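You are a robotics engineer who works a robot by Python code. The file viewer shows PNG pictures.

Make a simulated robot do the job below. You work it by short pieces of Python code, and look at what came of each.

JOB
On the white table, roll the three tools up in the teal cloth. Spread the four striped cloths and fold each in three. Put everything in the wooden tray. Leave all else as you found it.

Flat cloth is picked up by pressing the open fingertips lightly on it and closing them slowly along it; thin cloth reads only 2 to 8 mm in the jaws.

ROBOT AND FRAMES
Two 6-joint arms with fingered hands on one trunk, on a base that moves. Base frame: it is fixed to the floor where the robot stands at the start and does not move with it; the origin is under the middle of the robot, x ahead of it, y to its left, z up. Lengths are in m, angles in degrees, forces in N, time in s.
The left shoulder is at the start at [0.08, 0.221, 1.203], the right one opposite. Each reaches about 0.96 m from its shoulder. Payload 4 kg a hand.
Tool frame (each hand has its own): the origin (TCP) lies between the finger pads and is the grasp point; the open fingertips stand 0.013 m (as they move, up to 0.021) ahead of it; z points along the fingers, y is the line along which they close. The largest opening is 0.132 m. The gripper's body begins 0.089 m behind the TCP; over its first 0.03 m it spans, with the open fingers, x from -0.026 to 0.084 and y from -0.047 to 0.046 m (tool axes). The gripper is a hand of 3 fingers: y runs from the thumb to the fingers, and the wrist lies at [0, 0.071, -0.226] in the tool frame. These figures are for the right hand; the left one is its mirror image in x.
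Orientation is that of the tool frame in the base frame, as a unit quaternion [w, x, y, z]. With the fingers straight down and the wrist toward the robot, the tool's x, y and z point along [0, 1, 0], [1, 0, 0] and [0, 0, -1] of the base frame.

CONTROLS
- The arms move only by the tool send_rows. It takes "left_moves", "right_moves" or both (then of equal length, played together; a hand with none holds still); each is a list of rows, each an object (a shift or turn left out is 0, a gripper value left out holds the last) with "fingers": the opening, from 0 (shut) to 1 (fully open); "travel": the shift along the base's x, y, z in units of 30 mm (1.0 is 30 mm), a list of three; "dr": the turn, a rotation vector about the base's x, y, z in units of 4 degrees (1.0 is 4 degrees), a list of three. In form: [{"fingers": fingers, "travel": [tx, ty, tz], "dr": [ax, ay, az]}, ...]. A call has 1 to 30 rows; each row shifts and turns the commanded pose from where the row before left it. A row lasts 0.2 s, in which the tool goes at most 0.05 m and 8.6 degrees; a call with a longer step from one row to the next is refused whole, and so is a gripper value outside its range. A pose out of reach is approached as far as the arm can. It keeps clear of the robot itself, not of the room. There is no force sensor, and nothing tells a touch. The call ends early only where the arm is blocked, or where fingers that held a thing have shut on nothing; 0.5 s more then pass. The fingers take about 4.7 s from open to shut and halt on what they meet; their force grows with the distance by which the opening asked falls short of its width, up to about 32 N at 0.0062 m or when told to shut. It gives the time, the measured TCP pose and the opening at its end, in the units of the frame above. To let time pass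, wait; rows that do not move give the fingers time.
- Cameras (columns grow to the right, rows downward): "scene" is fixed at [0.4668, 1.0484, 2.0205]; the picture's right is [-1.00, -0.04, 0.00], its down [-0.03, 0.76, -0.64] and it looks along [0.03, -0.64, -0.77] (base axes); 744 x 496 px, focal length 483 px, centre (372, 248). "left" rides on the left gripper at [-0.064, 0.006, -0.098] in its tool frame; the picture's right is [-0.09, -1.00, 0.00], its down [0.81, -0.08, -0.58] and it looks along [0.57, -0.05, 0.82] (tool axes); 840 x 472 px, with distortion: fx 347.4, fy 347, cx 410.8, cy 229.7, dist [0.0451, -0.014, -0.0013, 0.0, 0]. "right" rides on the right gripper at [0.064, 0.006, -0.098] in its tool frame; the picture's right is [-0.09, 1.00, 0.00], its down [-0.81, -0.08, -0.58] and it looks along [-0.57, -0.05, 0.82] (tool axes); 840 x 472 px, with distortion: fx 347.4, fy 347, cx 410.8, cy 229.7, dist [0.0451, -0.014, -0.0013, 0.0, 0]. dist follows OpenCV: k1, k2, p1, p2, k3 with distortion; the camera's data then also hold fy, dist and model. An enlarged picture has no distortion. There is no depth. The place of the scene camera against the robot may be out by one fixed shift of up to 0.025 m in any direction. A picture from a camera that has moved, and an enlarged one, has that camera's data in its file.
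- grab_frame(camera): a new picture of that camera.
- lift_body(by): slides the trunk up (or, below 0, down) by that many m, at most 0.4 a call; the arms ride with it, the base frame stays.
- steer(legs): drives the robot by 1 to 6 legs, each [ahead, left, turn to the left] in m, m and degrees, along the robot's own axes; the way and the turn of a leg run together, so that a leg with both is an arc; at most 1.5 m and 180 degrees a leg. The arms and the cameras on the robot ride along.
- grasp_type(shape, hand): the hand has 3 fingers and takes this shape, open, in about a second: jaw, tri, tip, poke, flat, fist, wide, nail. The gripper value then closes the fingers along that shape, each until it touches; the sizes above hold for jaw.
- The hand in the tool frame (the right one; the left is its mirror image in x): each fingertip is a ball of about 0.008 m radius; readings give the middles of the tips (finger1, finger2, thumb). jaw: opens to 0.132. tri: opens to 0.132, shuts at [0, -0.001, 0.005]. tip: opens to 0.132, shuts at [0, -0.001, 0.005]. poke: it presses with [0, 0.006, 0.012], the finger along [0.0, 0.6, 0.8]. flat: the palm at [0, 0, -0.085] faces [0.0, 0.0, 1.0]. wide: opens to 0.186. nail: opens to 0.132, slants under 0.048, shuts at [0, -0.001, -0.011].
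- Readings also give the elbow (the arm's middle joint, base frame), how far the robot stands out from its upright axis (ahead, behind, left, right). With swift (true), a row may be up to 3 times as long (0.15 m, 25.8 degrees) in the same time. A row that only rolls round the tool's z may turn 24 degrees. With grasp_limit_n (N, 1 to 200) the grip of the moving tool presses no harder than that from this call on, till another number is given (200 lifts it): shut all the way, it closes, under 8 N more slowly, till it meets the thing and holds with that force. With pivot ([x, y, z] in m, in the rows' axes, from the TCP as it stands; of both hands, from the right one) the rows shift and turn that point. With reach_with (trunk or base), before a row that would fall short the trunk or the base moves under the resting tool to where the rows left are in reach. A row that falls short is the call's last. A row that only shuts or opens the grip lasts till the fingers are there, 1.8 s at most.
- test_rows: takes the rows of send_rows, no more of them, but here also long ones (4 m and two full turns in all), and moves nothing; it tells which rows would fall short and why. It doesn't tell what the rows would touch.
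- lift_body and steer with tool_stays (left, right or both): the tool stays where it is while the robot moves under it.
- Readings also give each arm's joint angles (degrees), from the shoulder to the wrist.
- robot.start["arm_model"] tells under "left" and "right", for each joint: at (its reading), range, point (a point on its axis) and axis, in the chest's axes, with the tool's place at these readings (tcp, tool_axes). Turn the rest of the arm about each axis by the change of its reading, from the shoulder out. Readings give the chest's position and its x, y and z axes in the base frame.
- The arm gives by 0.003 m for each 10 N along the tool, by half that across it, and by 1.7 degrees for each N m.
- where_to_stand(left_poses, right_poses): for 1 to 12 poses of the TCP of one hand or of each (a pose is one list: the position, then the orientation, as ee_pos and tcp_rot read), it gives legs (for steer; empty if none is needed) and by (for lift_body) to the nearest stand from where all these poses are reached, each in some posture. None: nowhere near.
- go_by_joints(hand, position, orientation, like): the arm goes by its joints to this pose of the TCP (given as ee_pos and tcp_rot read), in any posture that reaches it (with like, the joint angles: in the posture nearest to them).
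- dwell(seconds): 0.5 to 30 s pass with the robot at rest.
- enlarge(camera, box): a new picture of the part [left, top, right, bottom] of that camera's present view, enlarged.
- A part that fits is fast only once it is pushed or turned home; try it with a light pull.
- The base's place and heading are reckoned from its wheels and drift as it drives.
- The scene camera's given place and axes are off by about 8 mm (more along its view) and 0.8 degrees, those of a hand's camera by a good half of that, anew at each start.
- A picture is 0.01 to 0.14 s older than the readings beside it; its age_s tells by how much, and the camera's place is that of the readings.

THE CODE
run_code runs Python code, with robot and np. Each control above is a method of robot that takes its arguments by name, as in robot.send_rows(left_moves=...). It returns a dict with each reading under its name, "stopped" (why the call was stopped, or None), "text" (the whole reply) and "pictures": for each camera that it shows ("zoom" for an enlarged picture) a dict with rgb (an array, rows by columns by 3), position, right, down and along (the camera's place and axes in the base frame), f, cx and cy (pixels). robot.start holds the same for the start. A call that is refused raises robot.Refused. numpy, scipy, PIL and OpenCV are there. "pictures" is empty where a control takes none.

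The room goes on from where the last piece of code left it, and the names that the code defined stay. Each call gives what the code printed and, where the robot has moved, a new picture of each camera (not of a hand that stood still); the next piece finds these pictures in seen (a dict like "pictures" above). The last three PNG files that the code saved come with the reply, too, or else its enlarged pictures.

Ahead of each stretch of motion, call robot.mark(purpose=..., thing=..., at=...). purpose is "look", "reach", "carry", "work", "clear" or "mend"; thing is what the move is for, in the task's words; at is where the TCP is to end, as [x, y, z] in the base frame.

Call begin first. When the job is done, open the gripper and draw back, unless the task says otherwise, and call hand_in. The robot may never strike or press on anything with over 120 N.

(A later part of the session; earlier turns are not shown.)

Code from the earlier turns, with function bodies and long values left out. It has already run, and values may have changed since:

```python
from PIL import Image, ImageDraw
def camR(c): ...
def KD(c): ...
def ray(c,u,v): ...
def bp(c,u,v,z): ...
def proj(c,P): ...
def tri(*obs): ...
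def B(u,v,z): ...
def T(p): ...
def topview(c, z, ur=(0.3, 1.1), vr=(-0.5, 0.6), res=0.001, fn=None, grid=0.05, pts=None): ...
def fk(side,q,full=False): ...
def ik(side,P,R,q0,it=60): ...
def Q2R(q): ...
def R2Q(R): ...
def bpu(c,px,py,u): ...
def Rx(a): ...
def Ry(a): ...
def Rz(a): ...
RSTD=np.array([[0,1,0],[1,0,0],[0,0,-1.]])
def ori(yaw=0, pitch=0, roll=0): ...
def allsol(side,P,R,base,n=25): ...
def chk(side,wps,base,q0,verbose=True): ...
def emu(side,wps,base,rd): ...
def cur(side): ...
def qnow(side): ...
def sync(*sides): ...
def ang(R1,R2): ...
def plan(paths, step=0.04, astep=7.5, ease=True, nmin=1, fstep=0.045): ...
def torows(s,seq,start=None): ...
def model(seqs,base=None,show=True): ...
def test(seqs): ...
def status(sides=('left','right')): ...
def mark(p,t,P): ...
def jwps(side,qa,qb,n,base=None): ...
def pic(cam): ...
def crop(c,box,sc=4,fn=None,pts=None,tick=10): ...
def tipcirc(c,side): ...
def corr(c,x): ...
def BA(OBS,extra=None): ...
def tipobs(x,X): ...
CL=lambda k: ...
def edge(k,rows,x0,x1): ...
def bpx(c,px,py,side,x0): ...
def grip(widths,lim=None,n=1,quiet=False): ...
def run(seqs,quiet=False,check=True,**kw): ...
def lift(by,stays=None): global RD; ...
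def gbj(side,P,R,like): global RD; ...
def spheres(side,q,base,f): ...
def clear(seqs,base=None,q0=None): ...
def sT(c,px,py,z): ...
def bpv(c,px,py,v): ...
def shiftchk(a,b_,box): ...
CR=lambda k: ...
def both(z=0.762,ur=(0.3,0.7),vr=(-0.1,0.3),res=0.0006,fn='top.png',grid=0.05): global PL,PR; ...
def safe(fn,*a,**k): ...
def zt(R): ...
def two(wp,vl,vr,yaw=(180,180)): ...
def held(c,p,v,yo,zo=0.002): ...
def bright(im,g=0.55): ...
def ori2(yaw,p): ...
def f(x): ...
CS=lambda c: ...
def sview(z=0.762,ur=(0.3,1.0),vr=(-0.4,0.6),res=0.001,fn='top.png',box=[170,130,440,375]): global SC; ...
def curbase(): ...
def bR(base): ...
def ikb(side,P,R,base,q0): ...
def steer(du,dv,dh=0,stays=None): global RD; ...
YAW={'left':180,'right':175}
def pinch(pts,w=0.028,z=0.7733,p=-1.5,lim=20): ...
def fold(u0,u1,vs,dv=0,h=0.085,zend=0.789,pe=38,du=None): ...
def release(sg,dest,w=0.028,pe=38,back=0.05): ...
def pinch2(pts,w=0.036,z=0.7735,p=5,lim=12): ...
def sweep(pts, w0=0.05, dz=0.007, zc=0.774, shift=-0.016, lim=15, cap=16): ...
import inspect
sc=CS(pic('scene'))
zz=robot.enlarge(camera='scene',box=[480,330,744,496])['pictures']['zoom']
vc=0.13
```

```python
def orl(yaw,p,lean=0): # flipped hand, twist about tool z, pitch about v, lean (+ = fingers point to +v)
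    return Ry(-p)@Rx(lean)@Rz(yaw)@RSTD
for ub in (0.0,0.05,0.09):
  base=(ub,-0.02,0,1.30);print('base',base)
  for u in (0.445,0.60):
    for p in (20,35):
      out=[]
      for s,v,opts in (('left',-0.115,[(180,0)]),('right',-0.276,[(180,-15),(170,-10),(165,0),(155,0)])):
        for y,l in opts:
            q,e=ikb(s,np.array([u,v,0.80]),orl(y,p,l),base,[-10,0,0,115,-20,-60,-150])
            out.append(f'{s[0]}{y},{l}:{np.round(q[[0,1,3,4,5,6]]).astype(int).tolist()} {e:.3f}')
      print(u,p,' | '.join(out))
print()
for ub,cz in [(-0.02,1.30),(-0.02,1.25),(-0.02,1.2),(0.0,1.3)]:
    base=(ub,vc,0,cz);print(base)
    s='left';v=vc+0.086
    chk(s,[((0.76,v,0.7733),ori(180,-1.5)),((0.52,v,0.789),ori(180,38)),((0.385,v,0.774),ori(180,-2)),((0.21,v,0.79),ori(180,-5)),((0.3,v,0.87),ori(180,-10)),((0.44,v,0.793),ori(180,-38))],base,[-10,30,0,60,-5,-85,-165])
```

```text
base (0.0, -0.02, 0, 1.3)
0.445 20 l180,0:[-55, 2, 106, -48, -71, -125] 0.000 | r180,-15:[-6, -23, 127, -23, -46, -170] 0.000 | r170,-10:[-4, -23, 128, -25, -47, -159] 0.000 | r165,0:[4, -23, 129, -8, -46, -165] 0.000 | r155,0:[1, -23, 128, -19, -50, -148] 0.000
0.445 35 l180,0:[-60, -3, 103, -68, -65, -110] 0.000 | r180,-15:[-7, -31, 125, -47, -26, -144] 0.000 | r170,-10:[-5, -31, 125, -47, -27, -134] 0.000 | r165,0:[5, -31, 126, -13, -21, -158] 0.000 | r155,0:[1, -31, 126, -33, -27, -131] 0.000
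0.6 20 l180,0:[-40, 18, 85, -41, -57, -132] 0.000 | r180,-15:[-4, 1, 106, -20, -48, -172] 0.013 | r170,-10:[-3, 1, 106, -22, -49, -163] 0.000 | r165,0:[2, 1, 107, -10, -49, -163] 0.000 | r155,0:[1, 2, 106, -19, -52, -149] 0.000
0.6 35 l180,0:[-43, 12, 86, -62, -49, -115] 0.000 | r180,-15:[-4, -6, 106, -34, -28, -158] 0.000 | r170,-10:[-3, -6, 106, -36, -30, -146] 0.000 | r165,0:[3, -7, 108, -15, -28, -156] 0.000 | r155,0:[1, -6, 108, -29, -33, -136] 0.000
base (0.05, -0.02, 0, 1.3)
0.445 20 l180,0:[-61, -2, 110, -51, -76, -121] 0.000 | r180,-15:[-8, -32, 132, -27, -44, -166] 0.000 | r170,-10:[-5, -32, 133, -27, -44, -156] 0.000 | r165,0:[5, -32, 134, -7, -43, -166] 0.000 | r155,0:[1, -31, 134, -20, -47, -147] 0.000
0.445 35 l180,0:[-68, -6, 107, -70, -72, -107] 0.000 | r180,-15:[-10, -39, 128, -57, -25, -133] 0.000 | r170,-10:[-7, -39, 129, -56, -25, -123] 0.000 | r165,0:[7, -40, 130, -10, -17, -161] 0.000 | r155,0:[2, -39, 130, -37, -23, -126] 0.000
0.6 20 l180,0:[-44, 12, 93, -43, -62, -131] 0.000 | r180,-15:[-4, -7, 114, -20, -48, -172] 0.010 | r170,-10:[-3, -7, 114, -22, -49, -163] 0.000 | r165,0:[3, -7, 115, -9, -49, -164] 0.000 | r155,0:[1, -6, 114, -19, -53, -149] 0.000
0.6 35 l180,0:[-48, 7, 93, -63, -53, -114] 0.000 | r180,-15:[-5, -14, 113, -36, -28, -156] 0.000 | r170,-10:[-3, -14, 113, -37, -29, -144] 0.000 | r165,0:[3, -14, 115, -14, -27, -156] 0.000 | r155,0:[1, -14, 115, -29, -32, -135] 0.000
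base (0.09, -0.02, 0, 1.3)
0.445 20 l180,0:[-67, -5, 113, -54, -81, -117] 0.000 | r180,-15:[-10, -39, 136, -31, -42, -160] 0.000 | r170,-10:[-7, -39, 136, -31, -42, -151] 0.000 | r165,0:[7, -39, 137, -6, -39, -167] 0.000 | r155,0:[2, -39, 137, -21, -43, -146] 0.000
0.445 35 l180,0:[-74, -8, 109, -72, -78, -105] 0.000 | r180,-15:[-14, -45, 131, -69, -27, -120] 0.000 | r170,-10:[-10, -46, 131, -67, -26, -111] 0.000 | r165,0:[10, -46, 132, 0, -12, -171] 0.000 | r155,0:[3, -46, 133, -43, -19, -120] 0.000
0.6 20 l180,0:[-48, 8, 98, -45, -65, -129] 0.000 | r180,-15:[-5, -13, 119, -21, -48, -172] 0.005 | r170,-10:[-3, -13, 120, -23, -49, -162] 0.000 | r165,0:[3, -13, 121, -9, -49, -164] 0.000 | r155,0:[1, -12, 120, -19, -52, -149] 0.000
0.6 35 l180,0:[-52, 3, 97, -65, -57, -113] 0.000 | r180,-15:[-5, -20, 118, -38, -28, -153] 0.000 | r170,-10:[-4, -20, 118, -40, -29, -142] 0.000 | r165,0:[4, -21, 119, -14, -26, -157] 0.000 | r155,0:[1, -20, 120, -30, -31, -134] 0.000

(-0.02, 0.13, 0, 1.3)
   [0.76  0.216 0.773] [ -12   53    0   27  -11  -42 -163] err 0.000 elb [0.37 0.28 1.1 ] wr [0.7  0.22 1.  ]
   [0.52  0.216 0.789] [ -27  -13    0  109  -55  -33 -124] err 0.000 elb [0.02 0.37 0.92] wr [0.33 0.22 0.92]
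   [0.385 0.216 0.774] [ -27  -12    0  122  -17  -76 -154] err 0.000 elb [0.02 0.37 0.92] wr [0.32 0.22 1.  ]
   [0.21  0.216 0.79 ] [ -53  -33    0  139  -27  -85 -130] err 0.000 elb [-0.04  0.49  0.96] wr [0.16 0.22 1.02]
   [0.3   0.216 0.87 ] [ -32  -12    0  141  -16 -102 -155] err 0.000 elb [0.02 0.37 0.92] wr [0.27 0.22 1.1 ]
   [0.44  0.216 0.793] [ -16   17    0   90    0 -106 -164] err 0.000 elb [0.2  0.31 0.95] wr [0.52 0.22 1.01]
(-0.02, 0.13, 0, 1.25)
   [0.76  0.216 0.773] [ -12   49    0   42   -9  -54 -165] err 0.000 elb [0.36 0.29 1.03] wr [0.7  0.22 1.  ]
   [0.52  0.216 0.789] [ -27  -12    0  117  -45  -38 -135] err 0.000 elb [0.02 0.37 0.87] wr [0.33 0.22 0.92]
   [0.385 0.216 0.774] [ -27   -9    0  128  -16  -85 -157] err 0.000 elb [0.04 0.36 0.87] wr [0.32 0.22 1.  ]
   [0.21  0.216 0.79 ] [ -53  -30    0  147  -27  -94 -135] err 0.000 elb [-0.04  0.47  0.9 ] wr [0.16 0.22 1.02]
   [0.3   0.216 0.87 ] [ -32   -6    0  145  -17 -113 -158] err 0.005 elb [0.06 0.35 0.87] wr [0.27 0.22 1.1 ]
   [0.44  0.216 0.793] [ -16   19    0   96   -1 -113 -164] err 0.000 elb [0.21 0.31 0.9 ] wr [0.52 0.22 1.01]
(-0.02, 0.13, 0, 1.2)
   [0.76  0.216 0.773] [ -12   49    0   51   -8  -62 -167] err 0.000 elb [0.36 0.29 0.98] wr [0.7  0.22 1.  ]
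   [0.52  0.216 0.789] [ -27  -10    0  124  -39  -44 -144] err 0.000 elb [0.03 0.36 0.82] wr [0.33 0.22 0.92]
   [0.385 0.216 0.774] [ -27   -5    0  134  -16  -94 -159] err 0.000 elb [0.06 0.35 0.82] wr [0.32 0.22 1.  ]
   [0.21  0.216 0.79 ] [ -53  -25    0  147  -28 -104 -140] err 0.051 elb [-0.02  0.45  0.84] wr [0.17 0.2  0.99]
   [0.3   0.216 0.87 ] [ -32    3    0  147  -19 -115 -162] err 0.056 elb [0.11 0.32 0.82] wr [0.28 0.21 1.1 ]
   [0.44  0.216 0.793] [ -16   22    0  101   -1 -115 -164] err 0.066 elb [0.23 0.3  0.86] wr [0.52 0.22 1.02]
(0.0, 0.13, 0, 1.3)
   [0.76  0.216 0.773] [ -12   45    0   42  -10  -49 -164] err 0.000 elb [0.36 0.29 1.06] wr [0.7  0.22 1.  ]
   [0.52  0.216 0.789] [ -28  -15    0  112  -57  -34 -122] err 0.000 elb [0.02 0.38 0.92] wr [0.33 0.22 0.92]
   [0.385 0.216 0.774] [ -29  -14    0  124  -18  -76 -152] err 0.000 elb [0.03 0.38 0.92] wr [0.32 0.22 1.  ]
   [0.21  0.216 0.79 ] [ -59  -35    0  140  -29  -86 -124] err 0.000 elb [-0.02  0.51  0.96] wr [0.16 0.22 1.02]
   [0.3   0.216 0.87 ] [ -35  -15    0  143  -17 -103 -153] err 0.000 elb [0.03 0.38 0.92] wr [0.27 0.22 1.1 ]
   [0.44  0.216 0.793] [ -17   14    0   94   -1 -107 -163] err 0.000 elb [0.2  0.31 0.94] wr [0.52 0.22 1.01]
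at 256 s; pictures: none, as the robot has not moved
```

```python
mark('mend','orange striped cloth (pleated in the tray)',(0.542,-0.277,0.783))
P={'left':[((0.545,-0.112,0.803),ori2(176,1.5),0.028),((0.55,-0.112,0.7935),ori2(176,1.5),0.028),((0.55,-0.112,0.7818),ori2(176,1.5),0.028)],
   'right':[((0.542,-0.277,0.806),ori2(163,5),0.021),((0.5425,-0.277,0.795),ori2(163,5),0.021),((0.5425,-0.277,0.7832),ori2(163,5),0.021)]}
sq=plan(P,step=[0.02,0.01,0.006],fstep=0.04);clear(sq);safe(run,sq)
safe(grip,{'left':0,'right':0},20)
both(z=0.775,ur=(0.38,0.70),vr=(-0.37,-0.02),res=0.0005)
```

```text
clear {'trayL': (0.042, 'l.f2@4'), 'trayR': (0.046, 'r.kt@9'), 'wrail': (0.04, 'r.wrist@9'), 'arms': (0.035, 'wrist-wrist@4')}
left 10 rows; model err 0.0001 margin 26 (j6) max dq 2 end [ -44   11    0   99  -24  -79 -141]
right 10 rows; model err 0.0001 margin 4 (j7) max dq 3 end [   4   -6    0  119   -8  -79 -168]
t 258.0 chest z 1.2995
left at [ 0.5495 -0.111   0.7827] d(mm) [-0.5  1.   0.9] dang 0.4 w 0.027 q [ -45   10    0   98  -25  -79 -141] tips [[-0.0123, 0.0214, 0.0058], [0.0121, 0.0223, 0.0066], [-0.0006, -0.0226, 0.0041]]
right at [ 0.5423 -0.2768  0.7831] d(mm) [-0.2  0.2 -0.1] dang 0.4 w 0.0218 q [   4   -7    0  119   -7  -77 -168] tips [[0.0128, 0.0176, 0.0045], [-0.0116, 0.0183, 0.0054], [-0.0003, -0.0196, 0.0039]]
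left 1 rows; model err 0.0000 margin 31 (j7) max dq 1 end [ -44   11    0   99  -24  -79 -141]
right 1 rows; model err 0.0001 margin 4 (j7) max dq 1 end [   4   -6    0  119   -8  -79 -168]
t 260.1 chest z 1.2994
left at [ 0.5504 -0.1118  0.7835] d(mm) [0.4 0.2 1.7] dang 0.4 w 0.0 q [ -45   10    0   98  -25  -79 -141] tips [[-0.012, 0.0068, 0.0061], [0.0119, 0.0043, 0.0055], [-0.0006, -0.0099, 0.0047]]
right at [ 0.5432 -0.2764  0.7838] d(mm) [0.7 0.6 0.6] dang 0.4 w 0.0 q [   4   -7    0  119   -7  -77 -168] tips [[0.0121, 0.0043, 0.0067], [-0.0115, 0.0035, 0.0047], [-0.0002, -0.0015, 0.0037]]
at 260 s; pictures: scene, right, left, top.png
```

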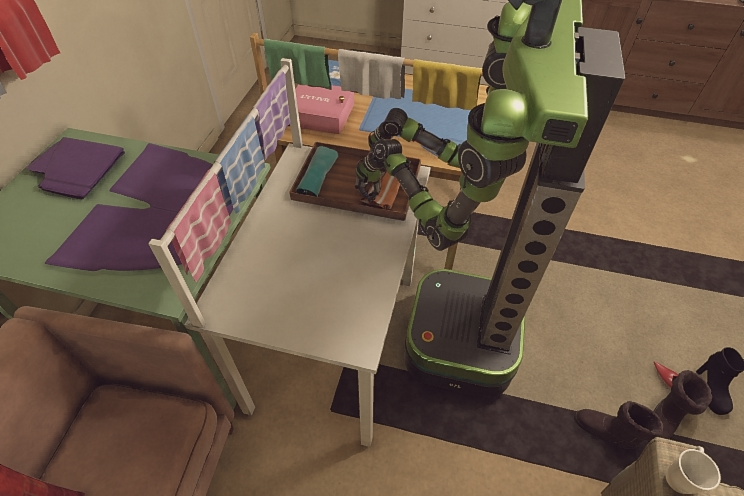

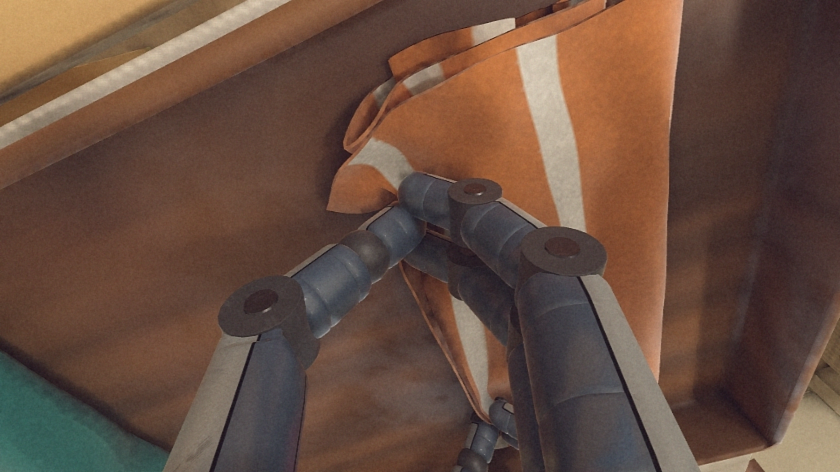

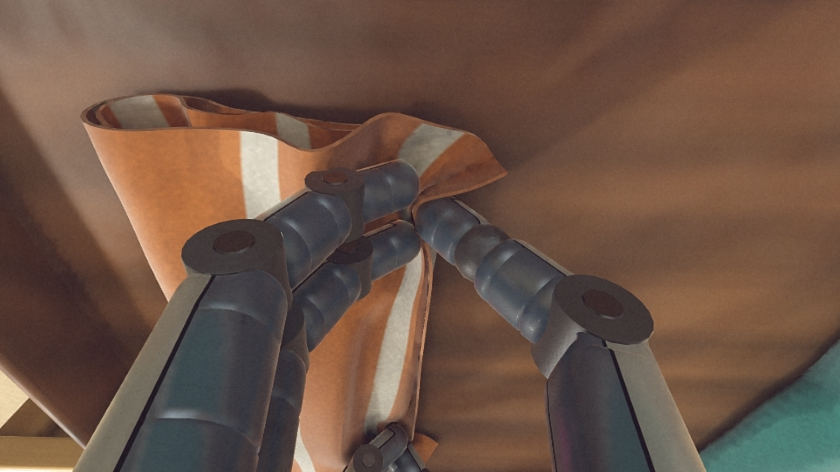

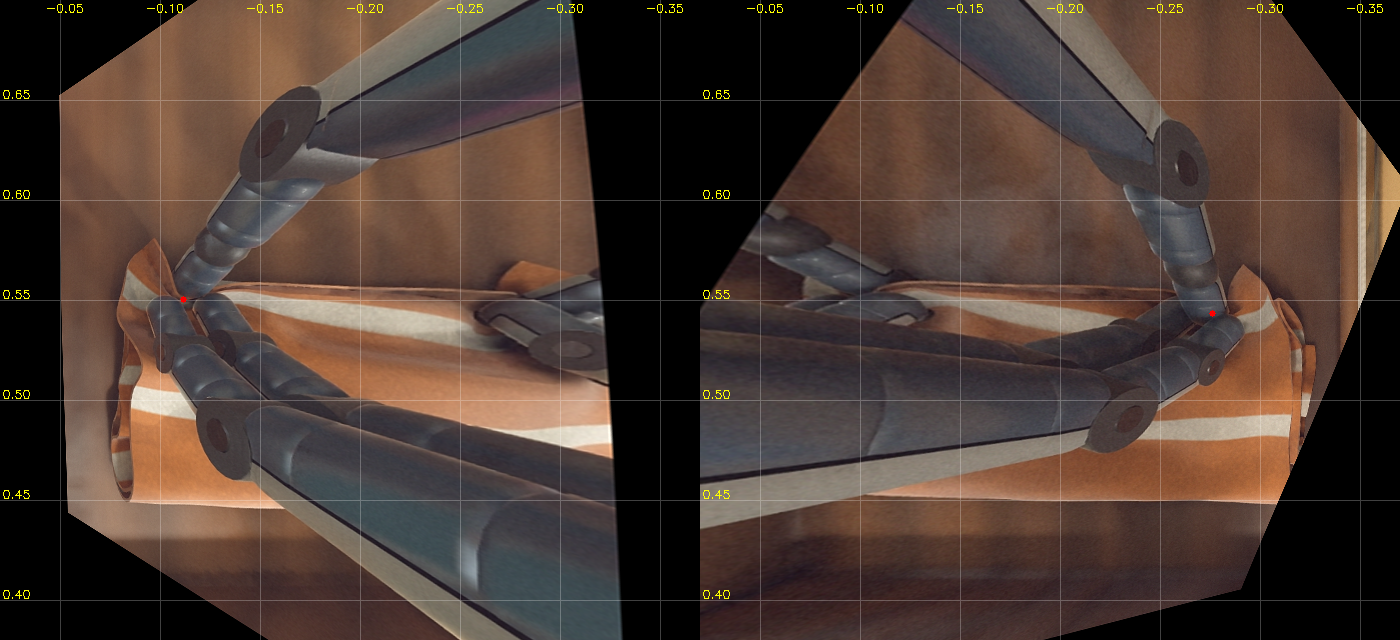

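```python
def orl(yaw,p,lean=0): return Ry(-p)@Rx(lean)@Rz(yaw)@RSTD
hs=0.0825
wp=[(0.515,-0.194,0.85,8,176,163),(0.50,-0.185,0.95,25,178,165),(0.54,-0.15,1.08,45,180,170),(0.62,-0.075,1.215,62,180,175)]
P={'left':[((u,v+hs,z),orl(yl,p),0) for u,v,z,p,yl,yr in wp],'right':[((u,v-hs,z),orl(yr,p),0) for u,v,z,p,yl,yr in wp]}
sq=plan(P,step=[0.02,0.03,0.032,0.032],astep=6);clear(sq);print(model(sq))
```

```text
clear {'trayL': (0.044, 'l.f2@1'), 'trayR': (0.049, 'r.f1@1'), 'wrail': (0.009, 'r.cam@6'), 'arms': (0.029, 'wrist-wrist@4')}
left 19 rows; model err 0.0000 margin 3 (j4) max dq 5 end [ -42   17    0  144  -46  -65 -166]
right 19 rows; model err 0.1596 margin 0 (j4) max dq 6 end [ -22   12    0  147  -27  -66 -169]
{'left': (np.float64(3.9723326521331e-06), np.float64(2.8017829883857246)), 'right': (np.float64(0.15960849947884262), np.float64(0.0))}
at 260 s; pictures: none, as the robot has not moved
```

```python
def path2(wp,hs=0.0825,w=0):
    return {'left':[((x[0],x[1]+hs,x[2]),orl(x[4] if len(x)>4 else 180,x[3]),w) for x in wp],'right':[((x[0],x[1]-hs,x[2]),orl(x[5] if len(x)>5 else 175,x[3]),w) for x in wp]}
for wp in ([(0.525,-0.19,0.85,6,176,163),(0.54,-0.165,0.95,16,178,165),(0.60,-0.11,1.08,30,180,168),(0.68,-0.04,1.21,46,180,172)],
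           [(0.525,-0.19,0.85,6,176,163),(0.55,-0.165,0.95,16,178,165),(0.63,-0.11,1.08,32,180,166),(0.71,-0.03,1.21,50,180,170)]):
    sq=plan(path2(wp),step=[0.02,0.03,0.032,0.032],astep=6);clear(sq);print(model(sq))
```

```text
clear {'trayL': (0.043, 'l.f2@1'), 'trayR': (0.049, 'r.f1@0'), 'wrail': (0.018, 'r.cam@5'), 'arms': (0.029, 'wrist-wrist@11')}
left 19 rows; model err 0.0097 margin 0 (j7) max dq 4 end [ -28   31    0  136  -28  -83 -172]
right 19 rows; model err 0.0175 margin 0 (j4) max dq 4 end [ -23   30    0  138  -28  -84 -169]
{'left': (np.float64(0.009721819500321539), np.float64(0.0)), 'right': (np.float64(0.017487171222164054), np.float64(0.0))}
clear {'trayL': (0.043, 'l.f2@1'), 'trayR': (0.049, 'r.f1@0'), 'wrail': (0.017, 'r.cam@5'), 'arms': (0.028, 'wrist-wrist@12')}
left 19 rows; model err 0.0024 margin 0 (j7) max dq 4 end [ -25   29    0  133  -26  -74 -172]
right 19 rows; model err 0.0000 margin 1 (j4) max dq 4 end [ -23   29    0  134  -31  -76 -164]
{'left': (np.float64(0.0024396851960161773), np.float64(0.0)), 'right': (np.float64(3.964318846083717e-06), np.float64(0.862579089713563))}
at 260 s; pictures: none, as the robot has not moved
```

```python
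wpL=[(0.525,-0.188,0.85,6,176,163),(0.56,-0.155,0.95,16,180,165),(0.64,-0.10,1.08,32,184,166),(0.72,-0.03,1.21,50,188,170)]
sq=plan(path2(wpL),step=[0.02,0.03,0.032,0.032],astep=6);qe=clear(sq);print(model(sq))
base=(0.0,0.13,0,1.30)
wpD=[(0.63,0.118,1.21,50,188,170),(0.81,0.13,1.195,62,188,172),(0.70,0.13,1.085,52,186,174),(0.55,0.13,0.945,42,182,175),(0.42,0.13,0.82,38,180,175),(0.385,0.13,0.789,38,180,175)]
pp=path2(wpD)
for s in pp: print(s);chk(s,[x[:2] for x in pp[s]],base,qe[s])
```

```text
clear {'trayL': (0.042, 'l.f2@1'), 'trayR': (0.049, 'r.f1@0'), 'wrail': (0.022, 'r.cam@5'), 'arms': (0.023, 'wrist-wrist@18')}
left 19 rows; model err 0.0000 margin 8 (j7) max dq 4 end [ -25   30    0  131  -32  -74 -164]
right 19 rows; model err 0.0000 margin 3 (j4) max dq 4 end [ -23   30    0  132  -30  -75 -163]
{'left': (np.float64(2.6559107898823817e-06), np.float64(8.03085324797766)), 'right': (np.float64(3.495884244376465e-06), np.float64(2.963411705002244))}
left
   [0.63 0.2  1.21] [ -25   30    0  130  -32  -74 -164] err 0.000 elb [0.28 0.25 0.99] wr [0.41 0.19 1.3 ]
   [0.81  0.213 1.195] [ -16   37    0   99  -35  -39 -149] err 0.000 elb [0.32 0.28 1.02] wr [0.58 0.2  1.24]
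   [0.7   0.213 1.085] [ -20   19    0  116  -33  -48 -153] err 0.000 elb [0.23 0.3  0.95] wr [0.48 0.21 1.17]
   [0.55  0.213 0.945] [ -28   -7    0  129  -40  -48 -145] err 0.000 elb [0.07 0.35 0.92] wr [0.35 0.21 1.07]
   [0.42  0.213 0.82 ] [ -43  -28    0  126  -65  -47 -113] err 0.000 elb [-0.03  0.45  0.95] wr [0.23 0.21 0.95]
   [0.385 0.213 0.789] [ -51  -32    0  123  -74  -52 -101] err 0.000 elb [-0.03  0.48  0.96] wr [0.19 0.21 0.92]
right
   [0.63  0.035 1.21 ] [ -23   30    0  132  -30  -75 -163] err 0.000 elb [ 0.28 -0.01  0.99] wr [0.41 0.05 1.3 ]
   [0.81  0.048 1.195] [ -17   37    0   99  -35  -39 -149] err 0.000 elb [ 0.32 -0.02  1.02] wr [0.58 0.06 1.24]
   [0.7   0.048 1.085] [ -20   19    0  116  -33  -48 -153] err 0.000 elb [ 0.23 -0.04  0.95] wr [0.48 0.05 1.17]
   [0.55  0.048 0.945] [ -28   -7    0  128  -43  -50 -141] err 0.000 elb [ 0.07 -0.09  0.92] wr [0.35 0.05 1.07]
   [0.42  0.048 0.82 ] [ -44  -27    0  125  -67  -52 -108] err 0.000 elb [-0.02 -0.19  0.94] wr [0.23 0.05 0.95]
   [0.385 0.048 0.789] [-52 -31   0 122 -74 -57 -97] err 0.000 elb [-0.02 -0.22  0.95] wr [0.19 0.05 0.92]
at 260 s; pictures: none, as the robot has not moved
```

```python
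mark('mend','orange striped cloth (lift to unfurl)',(0.72,-0.11,1.21))
sq=plan(path2(wpL),step=[0.02,0.03,0.032,0.032],astep=6);safe(run,sq)
zz=robot.enlarge(camera='scene',box=[200,60,470,260])['pictures']['zoom'];Image.fromarray(zz['rgb']).save('scene.png')
```

```text
left 19 rows; model err 0.0000 margin 8 (j7) max dq 4 end [ -25   30    0  131  -32  -74 -164]
right 19 rows; model err 0.0000 margin 3 (j4) max dq 4 end [ -23   30    0  132  -30  -75 -163]
t 264.5 chest z 1.2994
left at [0.7201 0.0531 1.2099] d(mm) [ 0.1  0.6 -0.1] dang 0.2 w 0.0 q [ -26   30    0  131  -33  -74 -164] tips [[-0.0117, 0.005, 0.0051], [0.0119, 0.0043, 0.0055], [0.0003, -0.0072, 0.0033]]
right at [ 0.7207 -0.1122  1.2096] d(mm) [ 0.7  0.3 -0.4] dang 0.4 w 0.0 q [ -23   29    0  133  -30  -75 -163] tips [[0.0119, 0.0044, 0.0052], [-0.0115, 0.0035, 0.0047], [0.0001, -0.0041, 0.0039]]
at 265 s; pictures: scene, right, left, scene.png
```

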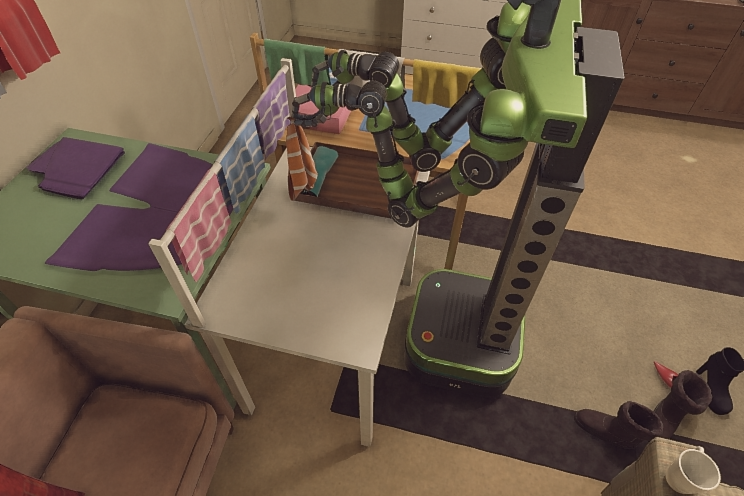

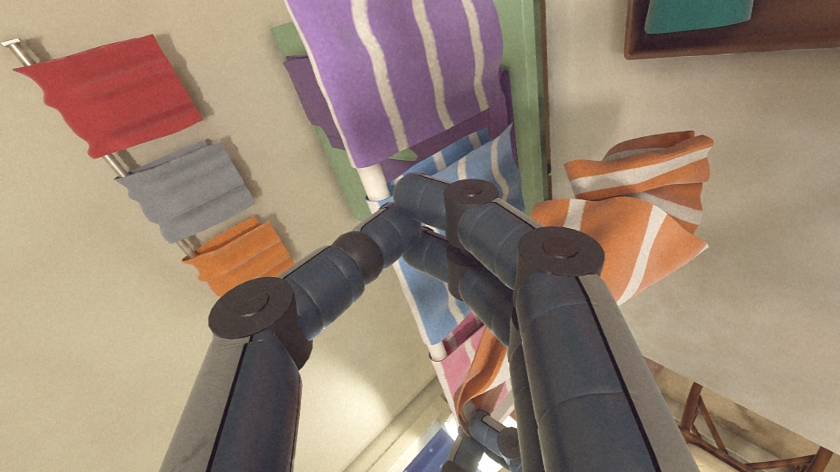

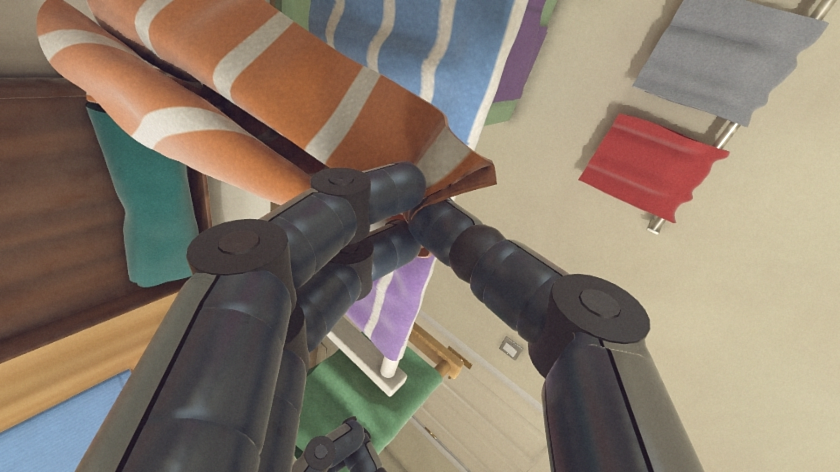

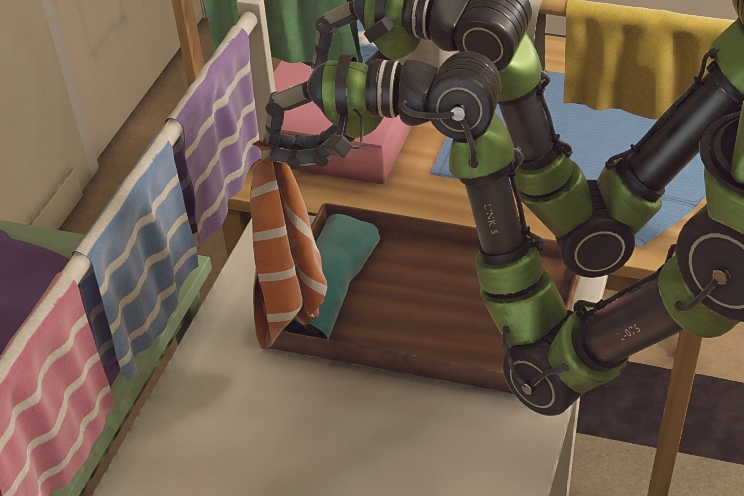

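```python
a=robot.enlarge(camera='right',box=[500,100,780,330])['pictures']['zoom'];Image.fromarray(a['rgb']).save('a.png')
b=robot.enlarge(camera='left',box=[0,0,420,236])['pictures']['zoom'];Image.fromarray(b['rgb']).save('b.png')
c=robot.enlarge(camera='scene',box=[260,105,350,210])['pictures']['zoom'];Image.fromarray(c['rgb']).save('c.png')
ZA,ZB,ZC=CR(a),CL(b),CS(c);print(a['rgb'].shape,b['rgb'].shape,c['rgb'].shape)
```

```text
(475, 840, 3) (475, 840, 3) (496, 744, 3)
at 268 s; pictures: a.png, b.png, c.png
```

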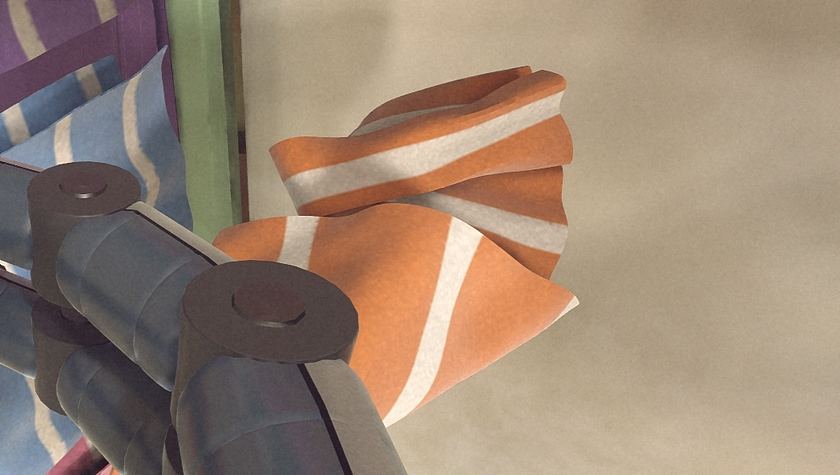

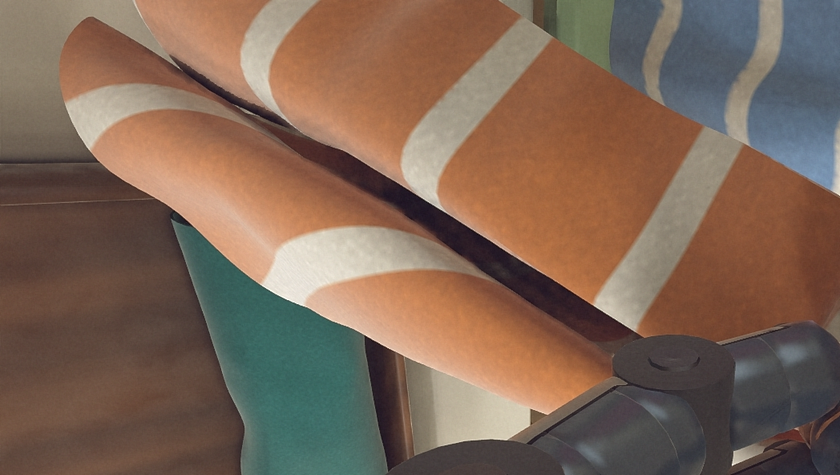

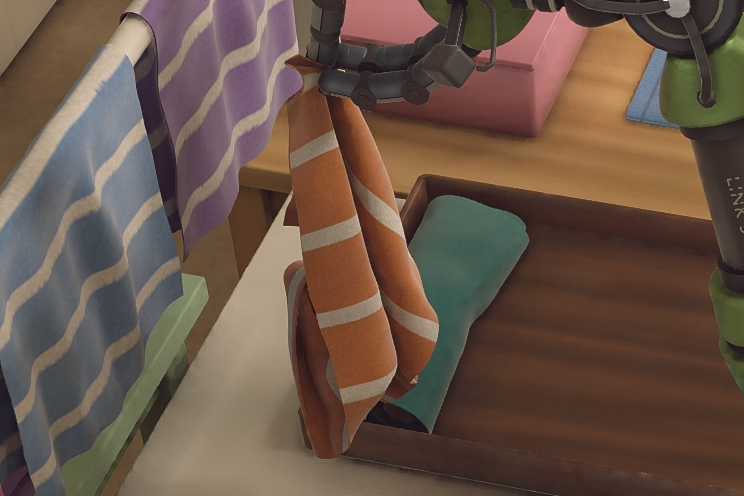

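```python
print('fold end',tri((ZA,578,301),(ZC,413,384)))
print('corner',tri((ZA,208,252),(ZC,285,225)))
print('A hem',tri((ZA,270,147),(ZC,290,265)))
print('bottom',tri((ZA,528,68),(ZC,322,457)),tri((ZA,560,76),(ZC,322,457)))
# epipolar line of the scene corner in the right picture
o,d=ray(ZC,285,225)
for z in (1.06,1.04,1.02,1.0,0.98,0.96):
    p=o+d*(z-o[2])/d[2];print(np.round(p,3),np.round(proj(ZA,p)),np.round(proj(ZB,p)))
print(cur('left')[0],proj(ZC,cur('left')[0]))
c=robot.enlarge(camera='scene',box=[280,135,330,200])['pictures']['zoom'];Image.fromarray(bright(c['rgb']) if False else c['rgb']).save('c.png')
a=robot.enlarge(camera='right',box=[420,260,600,460])['pictures']['zoom'];Image.fromarray(a['rgb']).save('a.png')
```

```text
fold end (array([ 0.6843, -0.0748,  0.9579]), [0.0032, 0.0032])
corner (array([ 0.7769, -0.1393,  1.0437]), [0.0036, 0.0036])
A hem (array([ 0.7811, -0.1607,  0.9881]), [0.0003, 0.0003])
bottom (array([ 0.7562, -0.1234,  0.8313]), [0.0168, 0.0168]) (array([ 0.7486, -0.1185,  0.8346]), [0.0233, 0.0233])
[ 0.768 -0.116  1.06 ] [[225. 321.]] [[566. 200.]]
[ 0.775 -0.141  1.04 ] [[226. 246.]] [[558. 242.]]
[ 0.781 -0.165  1.02 ] [[226. 172.]] [[553. 276.]]
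[ 0.788 -0.19   1.   ] [[227. 101.]] [[548. 303.]]
[ 0.794 -0.214  0.98 ] [[227.  31.]] [[544. 326.]]
[ 0.801 -0.239  0.96 ] [[228. -37.]] [[541. 345.]]
[0.7201 0.0531 1.2099] [[287.2337 208.3414]]
at 271 s; pictures: c.png, a.png
```

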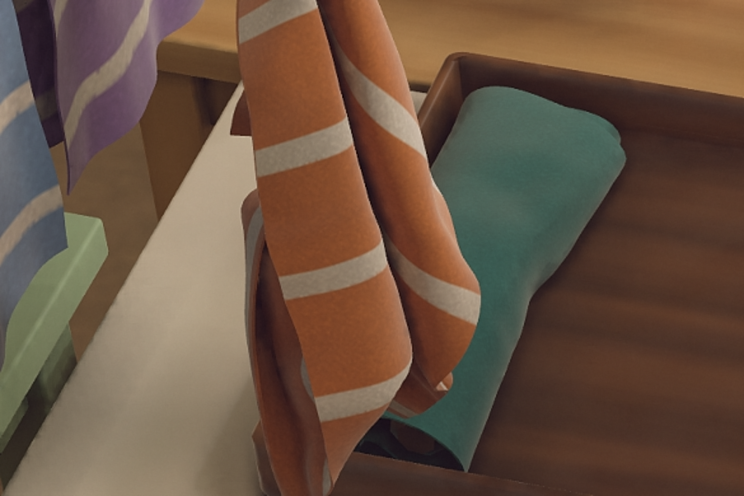

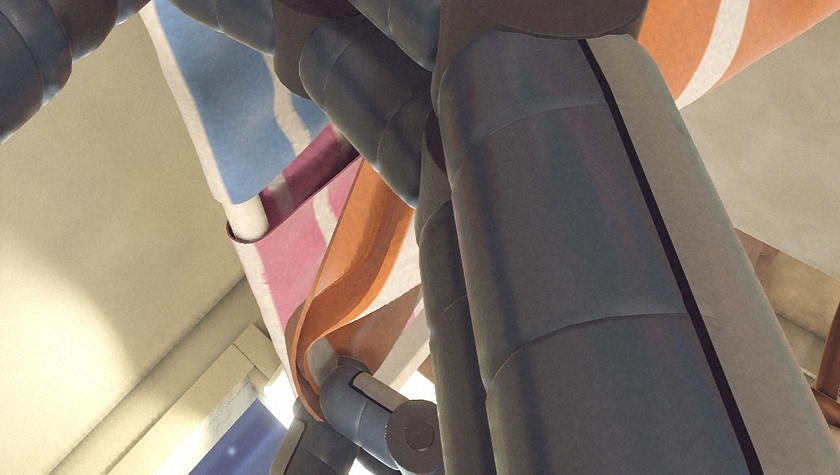

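```python
sc0=pic('scene');sc=CS(sc0)
print(proj(sc,cur('left')[0]),proj(sc,cur('right')[0]))
print({k:v for k,v in ZC.items() if k!='rgb'})
```

```text
[[287.0512 149.1017]] [[295.7164 112.8196]]
{'position': array([0.451 , 1.0721, 2.0289]), 'right': array([-0.9991, -0.0423,  0.0009]), 'down': array([-0.033,  0.766, -0.642]), 'along': array([ 0.0265, -0.6414, -0.7667]), 'f': 2283.4, 'cx': 688.5, 'cy': 675.5, 'age_s': 0.123}
at 273 s; pictures: none, as the robot has not moved
```

```python
mark('mend','orange striped cloth (trail it on the table to free a corner)',(0.70,0.19,0.92))
P={'left':[((0.70,0.085,1.10),orl(188,45),0),((0.70,0.195,0.92),orl(195,35,-8),0)],
   'right':[((0.68,-0.11,1.11),orl(168,36),0.014),((0.68,-0.03,0.95),orl(172,12),0.028)]}
sq=plan(P,step=[0.035,0.03],astep=6);clear(sq);print(model(sq))
```

```text
clear {'arms': (0.026, 'wrist-wrist@0')}
left 12 rows; model err 0.0000 margin 9 (j7) max dq 5 end [   1   -1    0  123   -3  -48 -161]
right 12 rows; model err 0.0000 margin 9 (j7) max dq 4 end [ -29   21    0  110  -27  -86 -152]
{'left': (np.float64(5.845001514510239e-06), np.float64(8.696646558821357)), 'right': (np.float64(2.778539566317597e-06), np.float64(8.875079985107874))}
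at 273 s; pictures: none, as the robot has not moved
```

```python
safe(run,sq)
mark('mend','orange striped cloth (trail it on the table to free a corner)',(0.70,0.395,0.92))
steer(0,0.2,0.13)
both(z=0.765,ur=(0.5,0.9),vr=(-0.02,0.48),res=0.0007)
zz=robot.enlarge(camera='scene',box=[170,130,440,340])['pictures']['zoom'];Image.fromarray(zz['rgb']).save('scene.png');status()
```

```text
left 12 rows; model err 0.0000 margin 9 (j7) max dq 5 end [   1   -1    0  123   -3  -48 -161]
right 12 rows; model err 0.0000 margin 9 (j7) max dq 4 end [ -29   21    0  110  -27  -86 -152]
t 277.6 chest z 1.2994
left at [0.6998 0.1963 0.9197] d(mm) [-0.2  1.3 -0.3] dang 0.3 w 0.0 q [   1   -1    0  122   -4  -47 -161] tips [[-0.0117, 0.005, 0.0051], [0.0116, 0.0034, 0.0064], [0.0003, -0.0072, 0.0033]]
right at [ 0.6798 -0.029   0.95  ] d(mm) [-0.2  1.   0. ] dang 0.3 w 0.0276 q [ -29   20    0  111  -27  -86 -152] tips [[0.0119, 0.0222, 0.0047], [-0.0117, 0.0218, 0.0051], [-0.0001, -0.0235, 0.0039]]
steer None [ 0.093  0.184 -0.101  1.299] 279.8
left at [0.6998 0.3973 0.9194] d(mm) [0. 0. 0.] dang 0.0 w 0.0 q [   1   -1    0  122   -4  -48 -161] tips [[-0.0123, 0.0035, 0.0055], [0.0116, 0.0034, 0.0064], [0.0003, -0.0072, 0.0033]]
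right at [0.6799 0.1716 0.9496] d(mm) [0. 0. 0.] dang 0.0 w 0.0276 q [ -29   20    0  111  -27  -86 -152] tips [[0.0119, 0.0222, 0.0047], [-0.0117, 0.0218, 0.0051], [-0.0001, -0.0235, 0.0039]]
at 280 s; pictures: scene, right, left, top.png, scene.png
```

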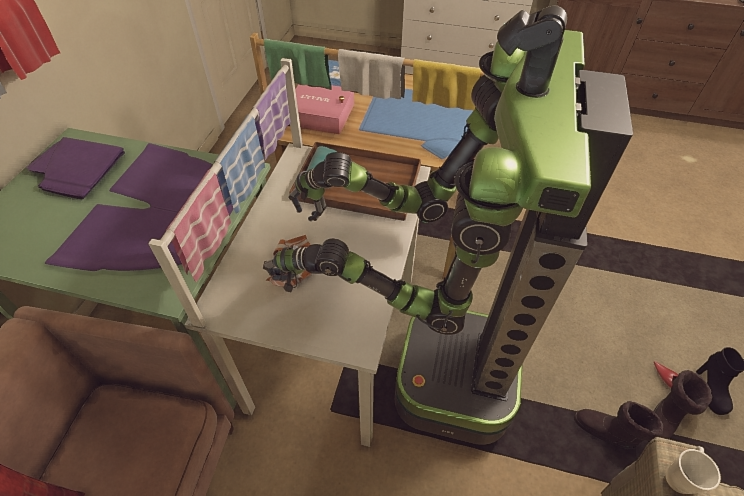

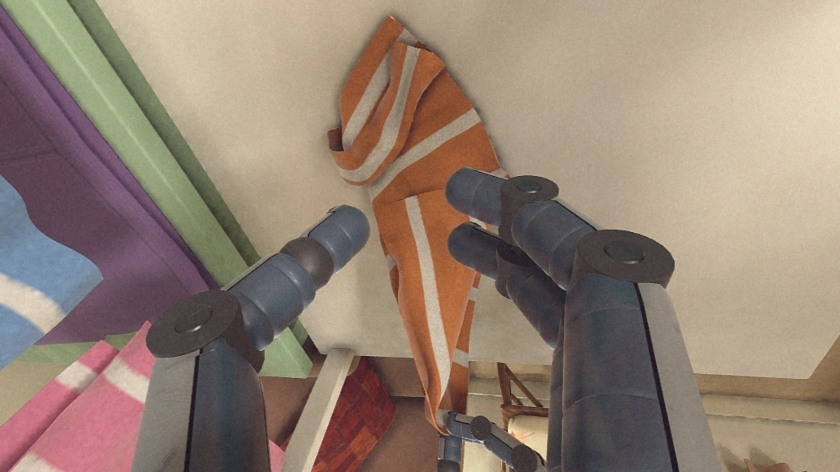

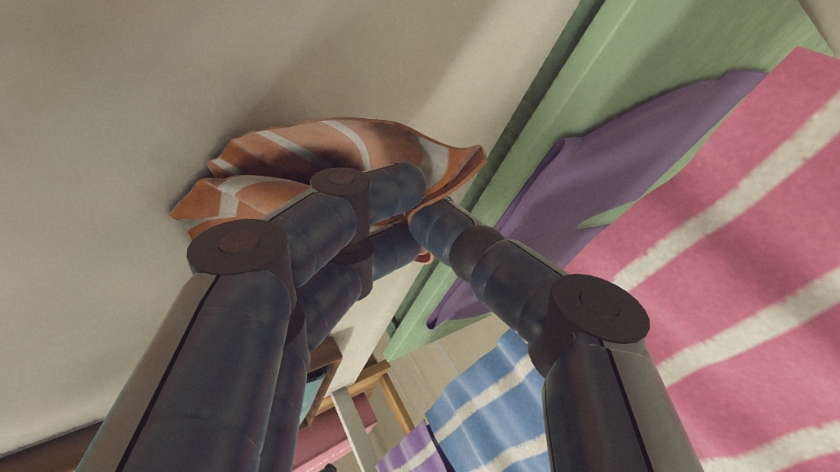

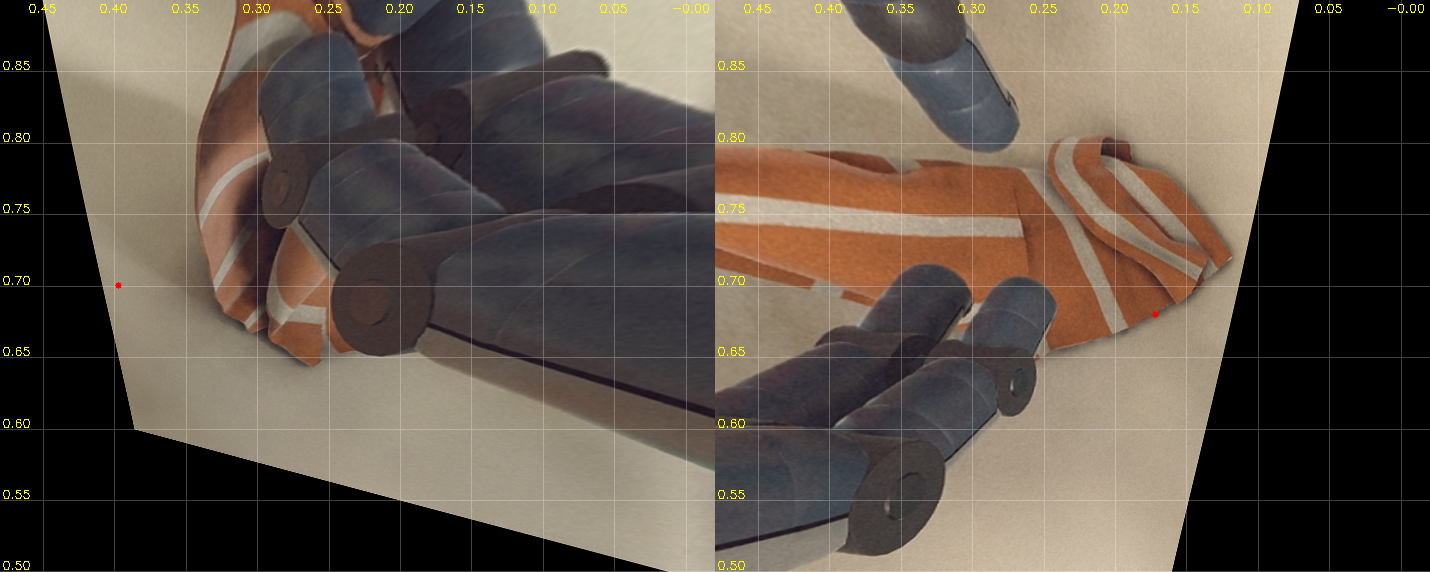

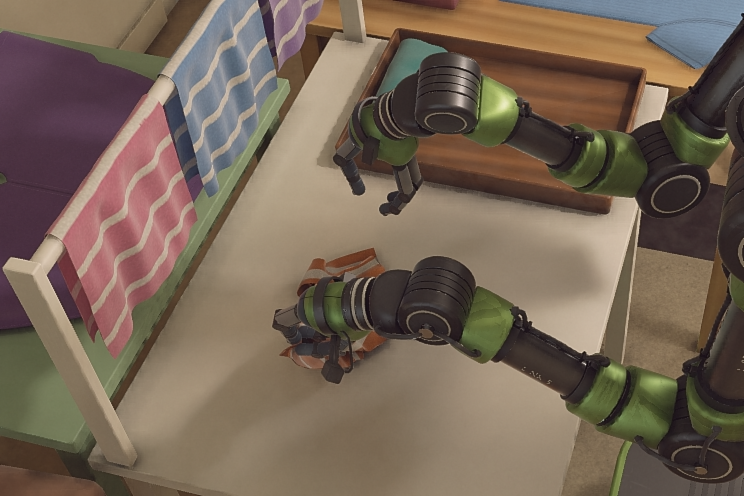

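```python
a=robot.enlarge(camera='right',box=[300,130,540,450])['pictures']['zoom'];Image.fromarray(a['rgb']).save('a.png')
b=robot.enlarge(camera='right',box=[320,140,500,290])['pictures']['zoom'];Image.fromarray(b['rgb']).save('b.png')
c=robot.enlarge(camera='scene',box=[255,225,325,300])['pictures']['zoom'];Image.fromarray(c['rgb']).save('c.png')
ZA,ZB,ZC=CR(a),CR(b),CS(c)
```

```text
at 280 s; pictures: a.png, b.png, c.png
```

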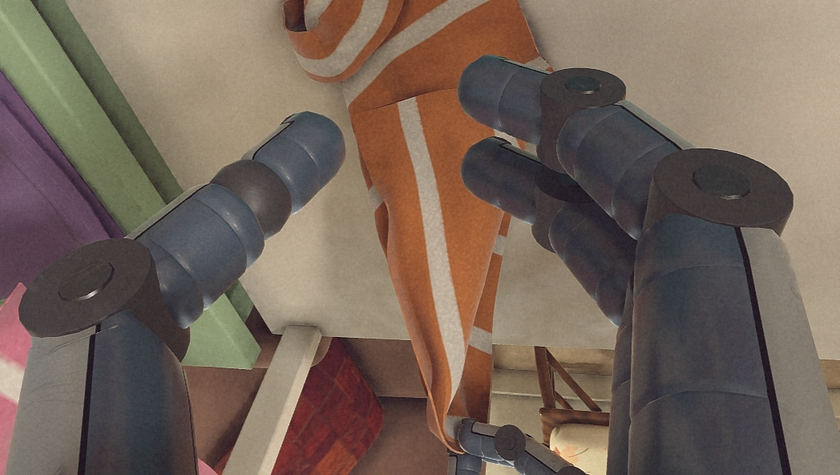

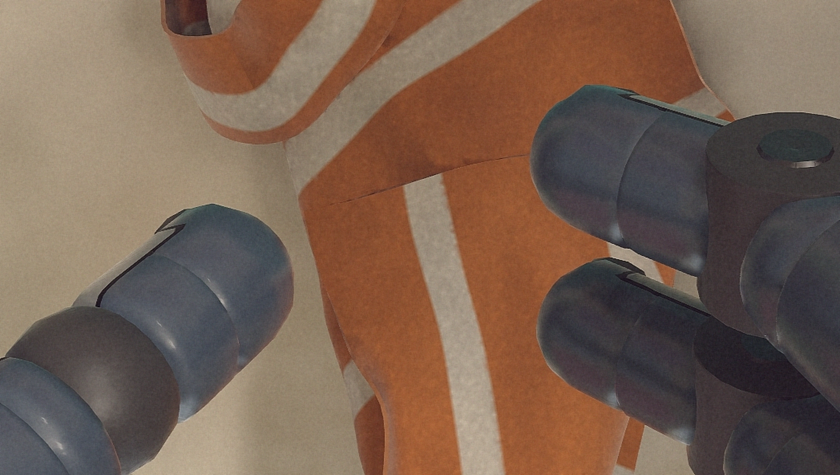

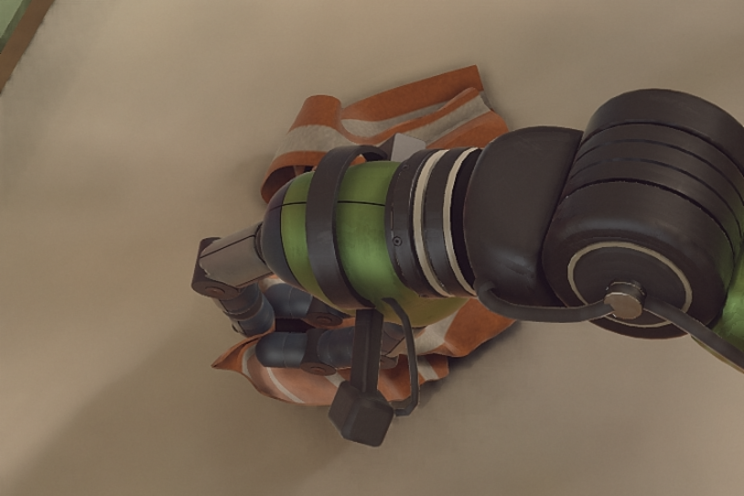

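```python
mark('mend','orange striped cloth (free corner)',(0.762,0.30,0.825))
P={'left':[((0.705,0.452,0.835),orl(203,33,-8),0)],'right':[((0.762,0.30,0.828),orl(177,0),0.028)]}
sq=plan(P,step=0.03,astep=6);clear(sq);safe(run,sq)
both(z=0.768,ur=(0.6,0.85),vr=(0.15,0.48),res=0.0005)
```

```text
clear {'arms': (0.108, 'j7-wrist@7')}
left 8 rows; model err 0.0001 margin 11 (j7) max dq 2 end [   9   -2    0  111    0  -39 -160]
right 8 rows; model err 0.0000 margin 21 (j7) max dq 10 end [ -33   42    0   56  -24  -66 -140]
t 282.7 chest z 1.2994
left at [0.7051 0.45   0.8354] d(mm) [ 0.1 -2.   0.4] dang 0.3 w 0.0 q [   8   -3    0  111   -1  -37 -159] tips [[-0.0123, 0.0035, 0.0055], [0.0116, 0.0034, 0.0064], [0.0003, -0.0072, 0.0033]]
right at [0.7615 0.298  0.8278] d(mm) [-0.5 -2.  -0.2] dang 0.2 w 0.0276 q [ -33   42    0   57  -25  -66 -140] tips [[0.0119, 0.0222, 0.0047], [-0.0117, 0.0218, 0.0051], [-0.0001, -0.0235, 0.0039]]
at 283 s; pictures: scene, right, left, top.png
```

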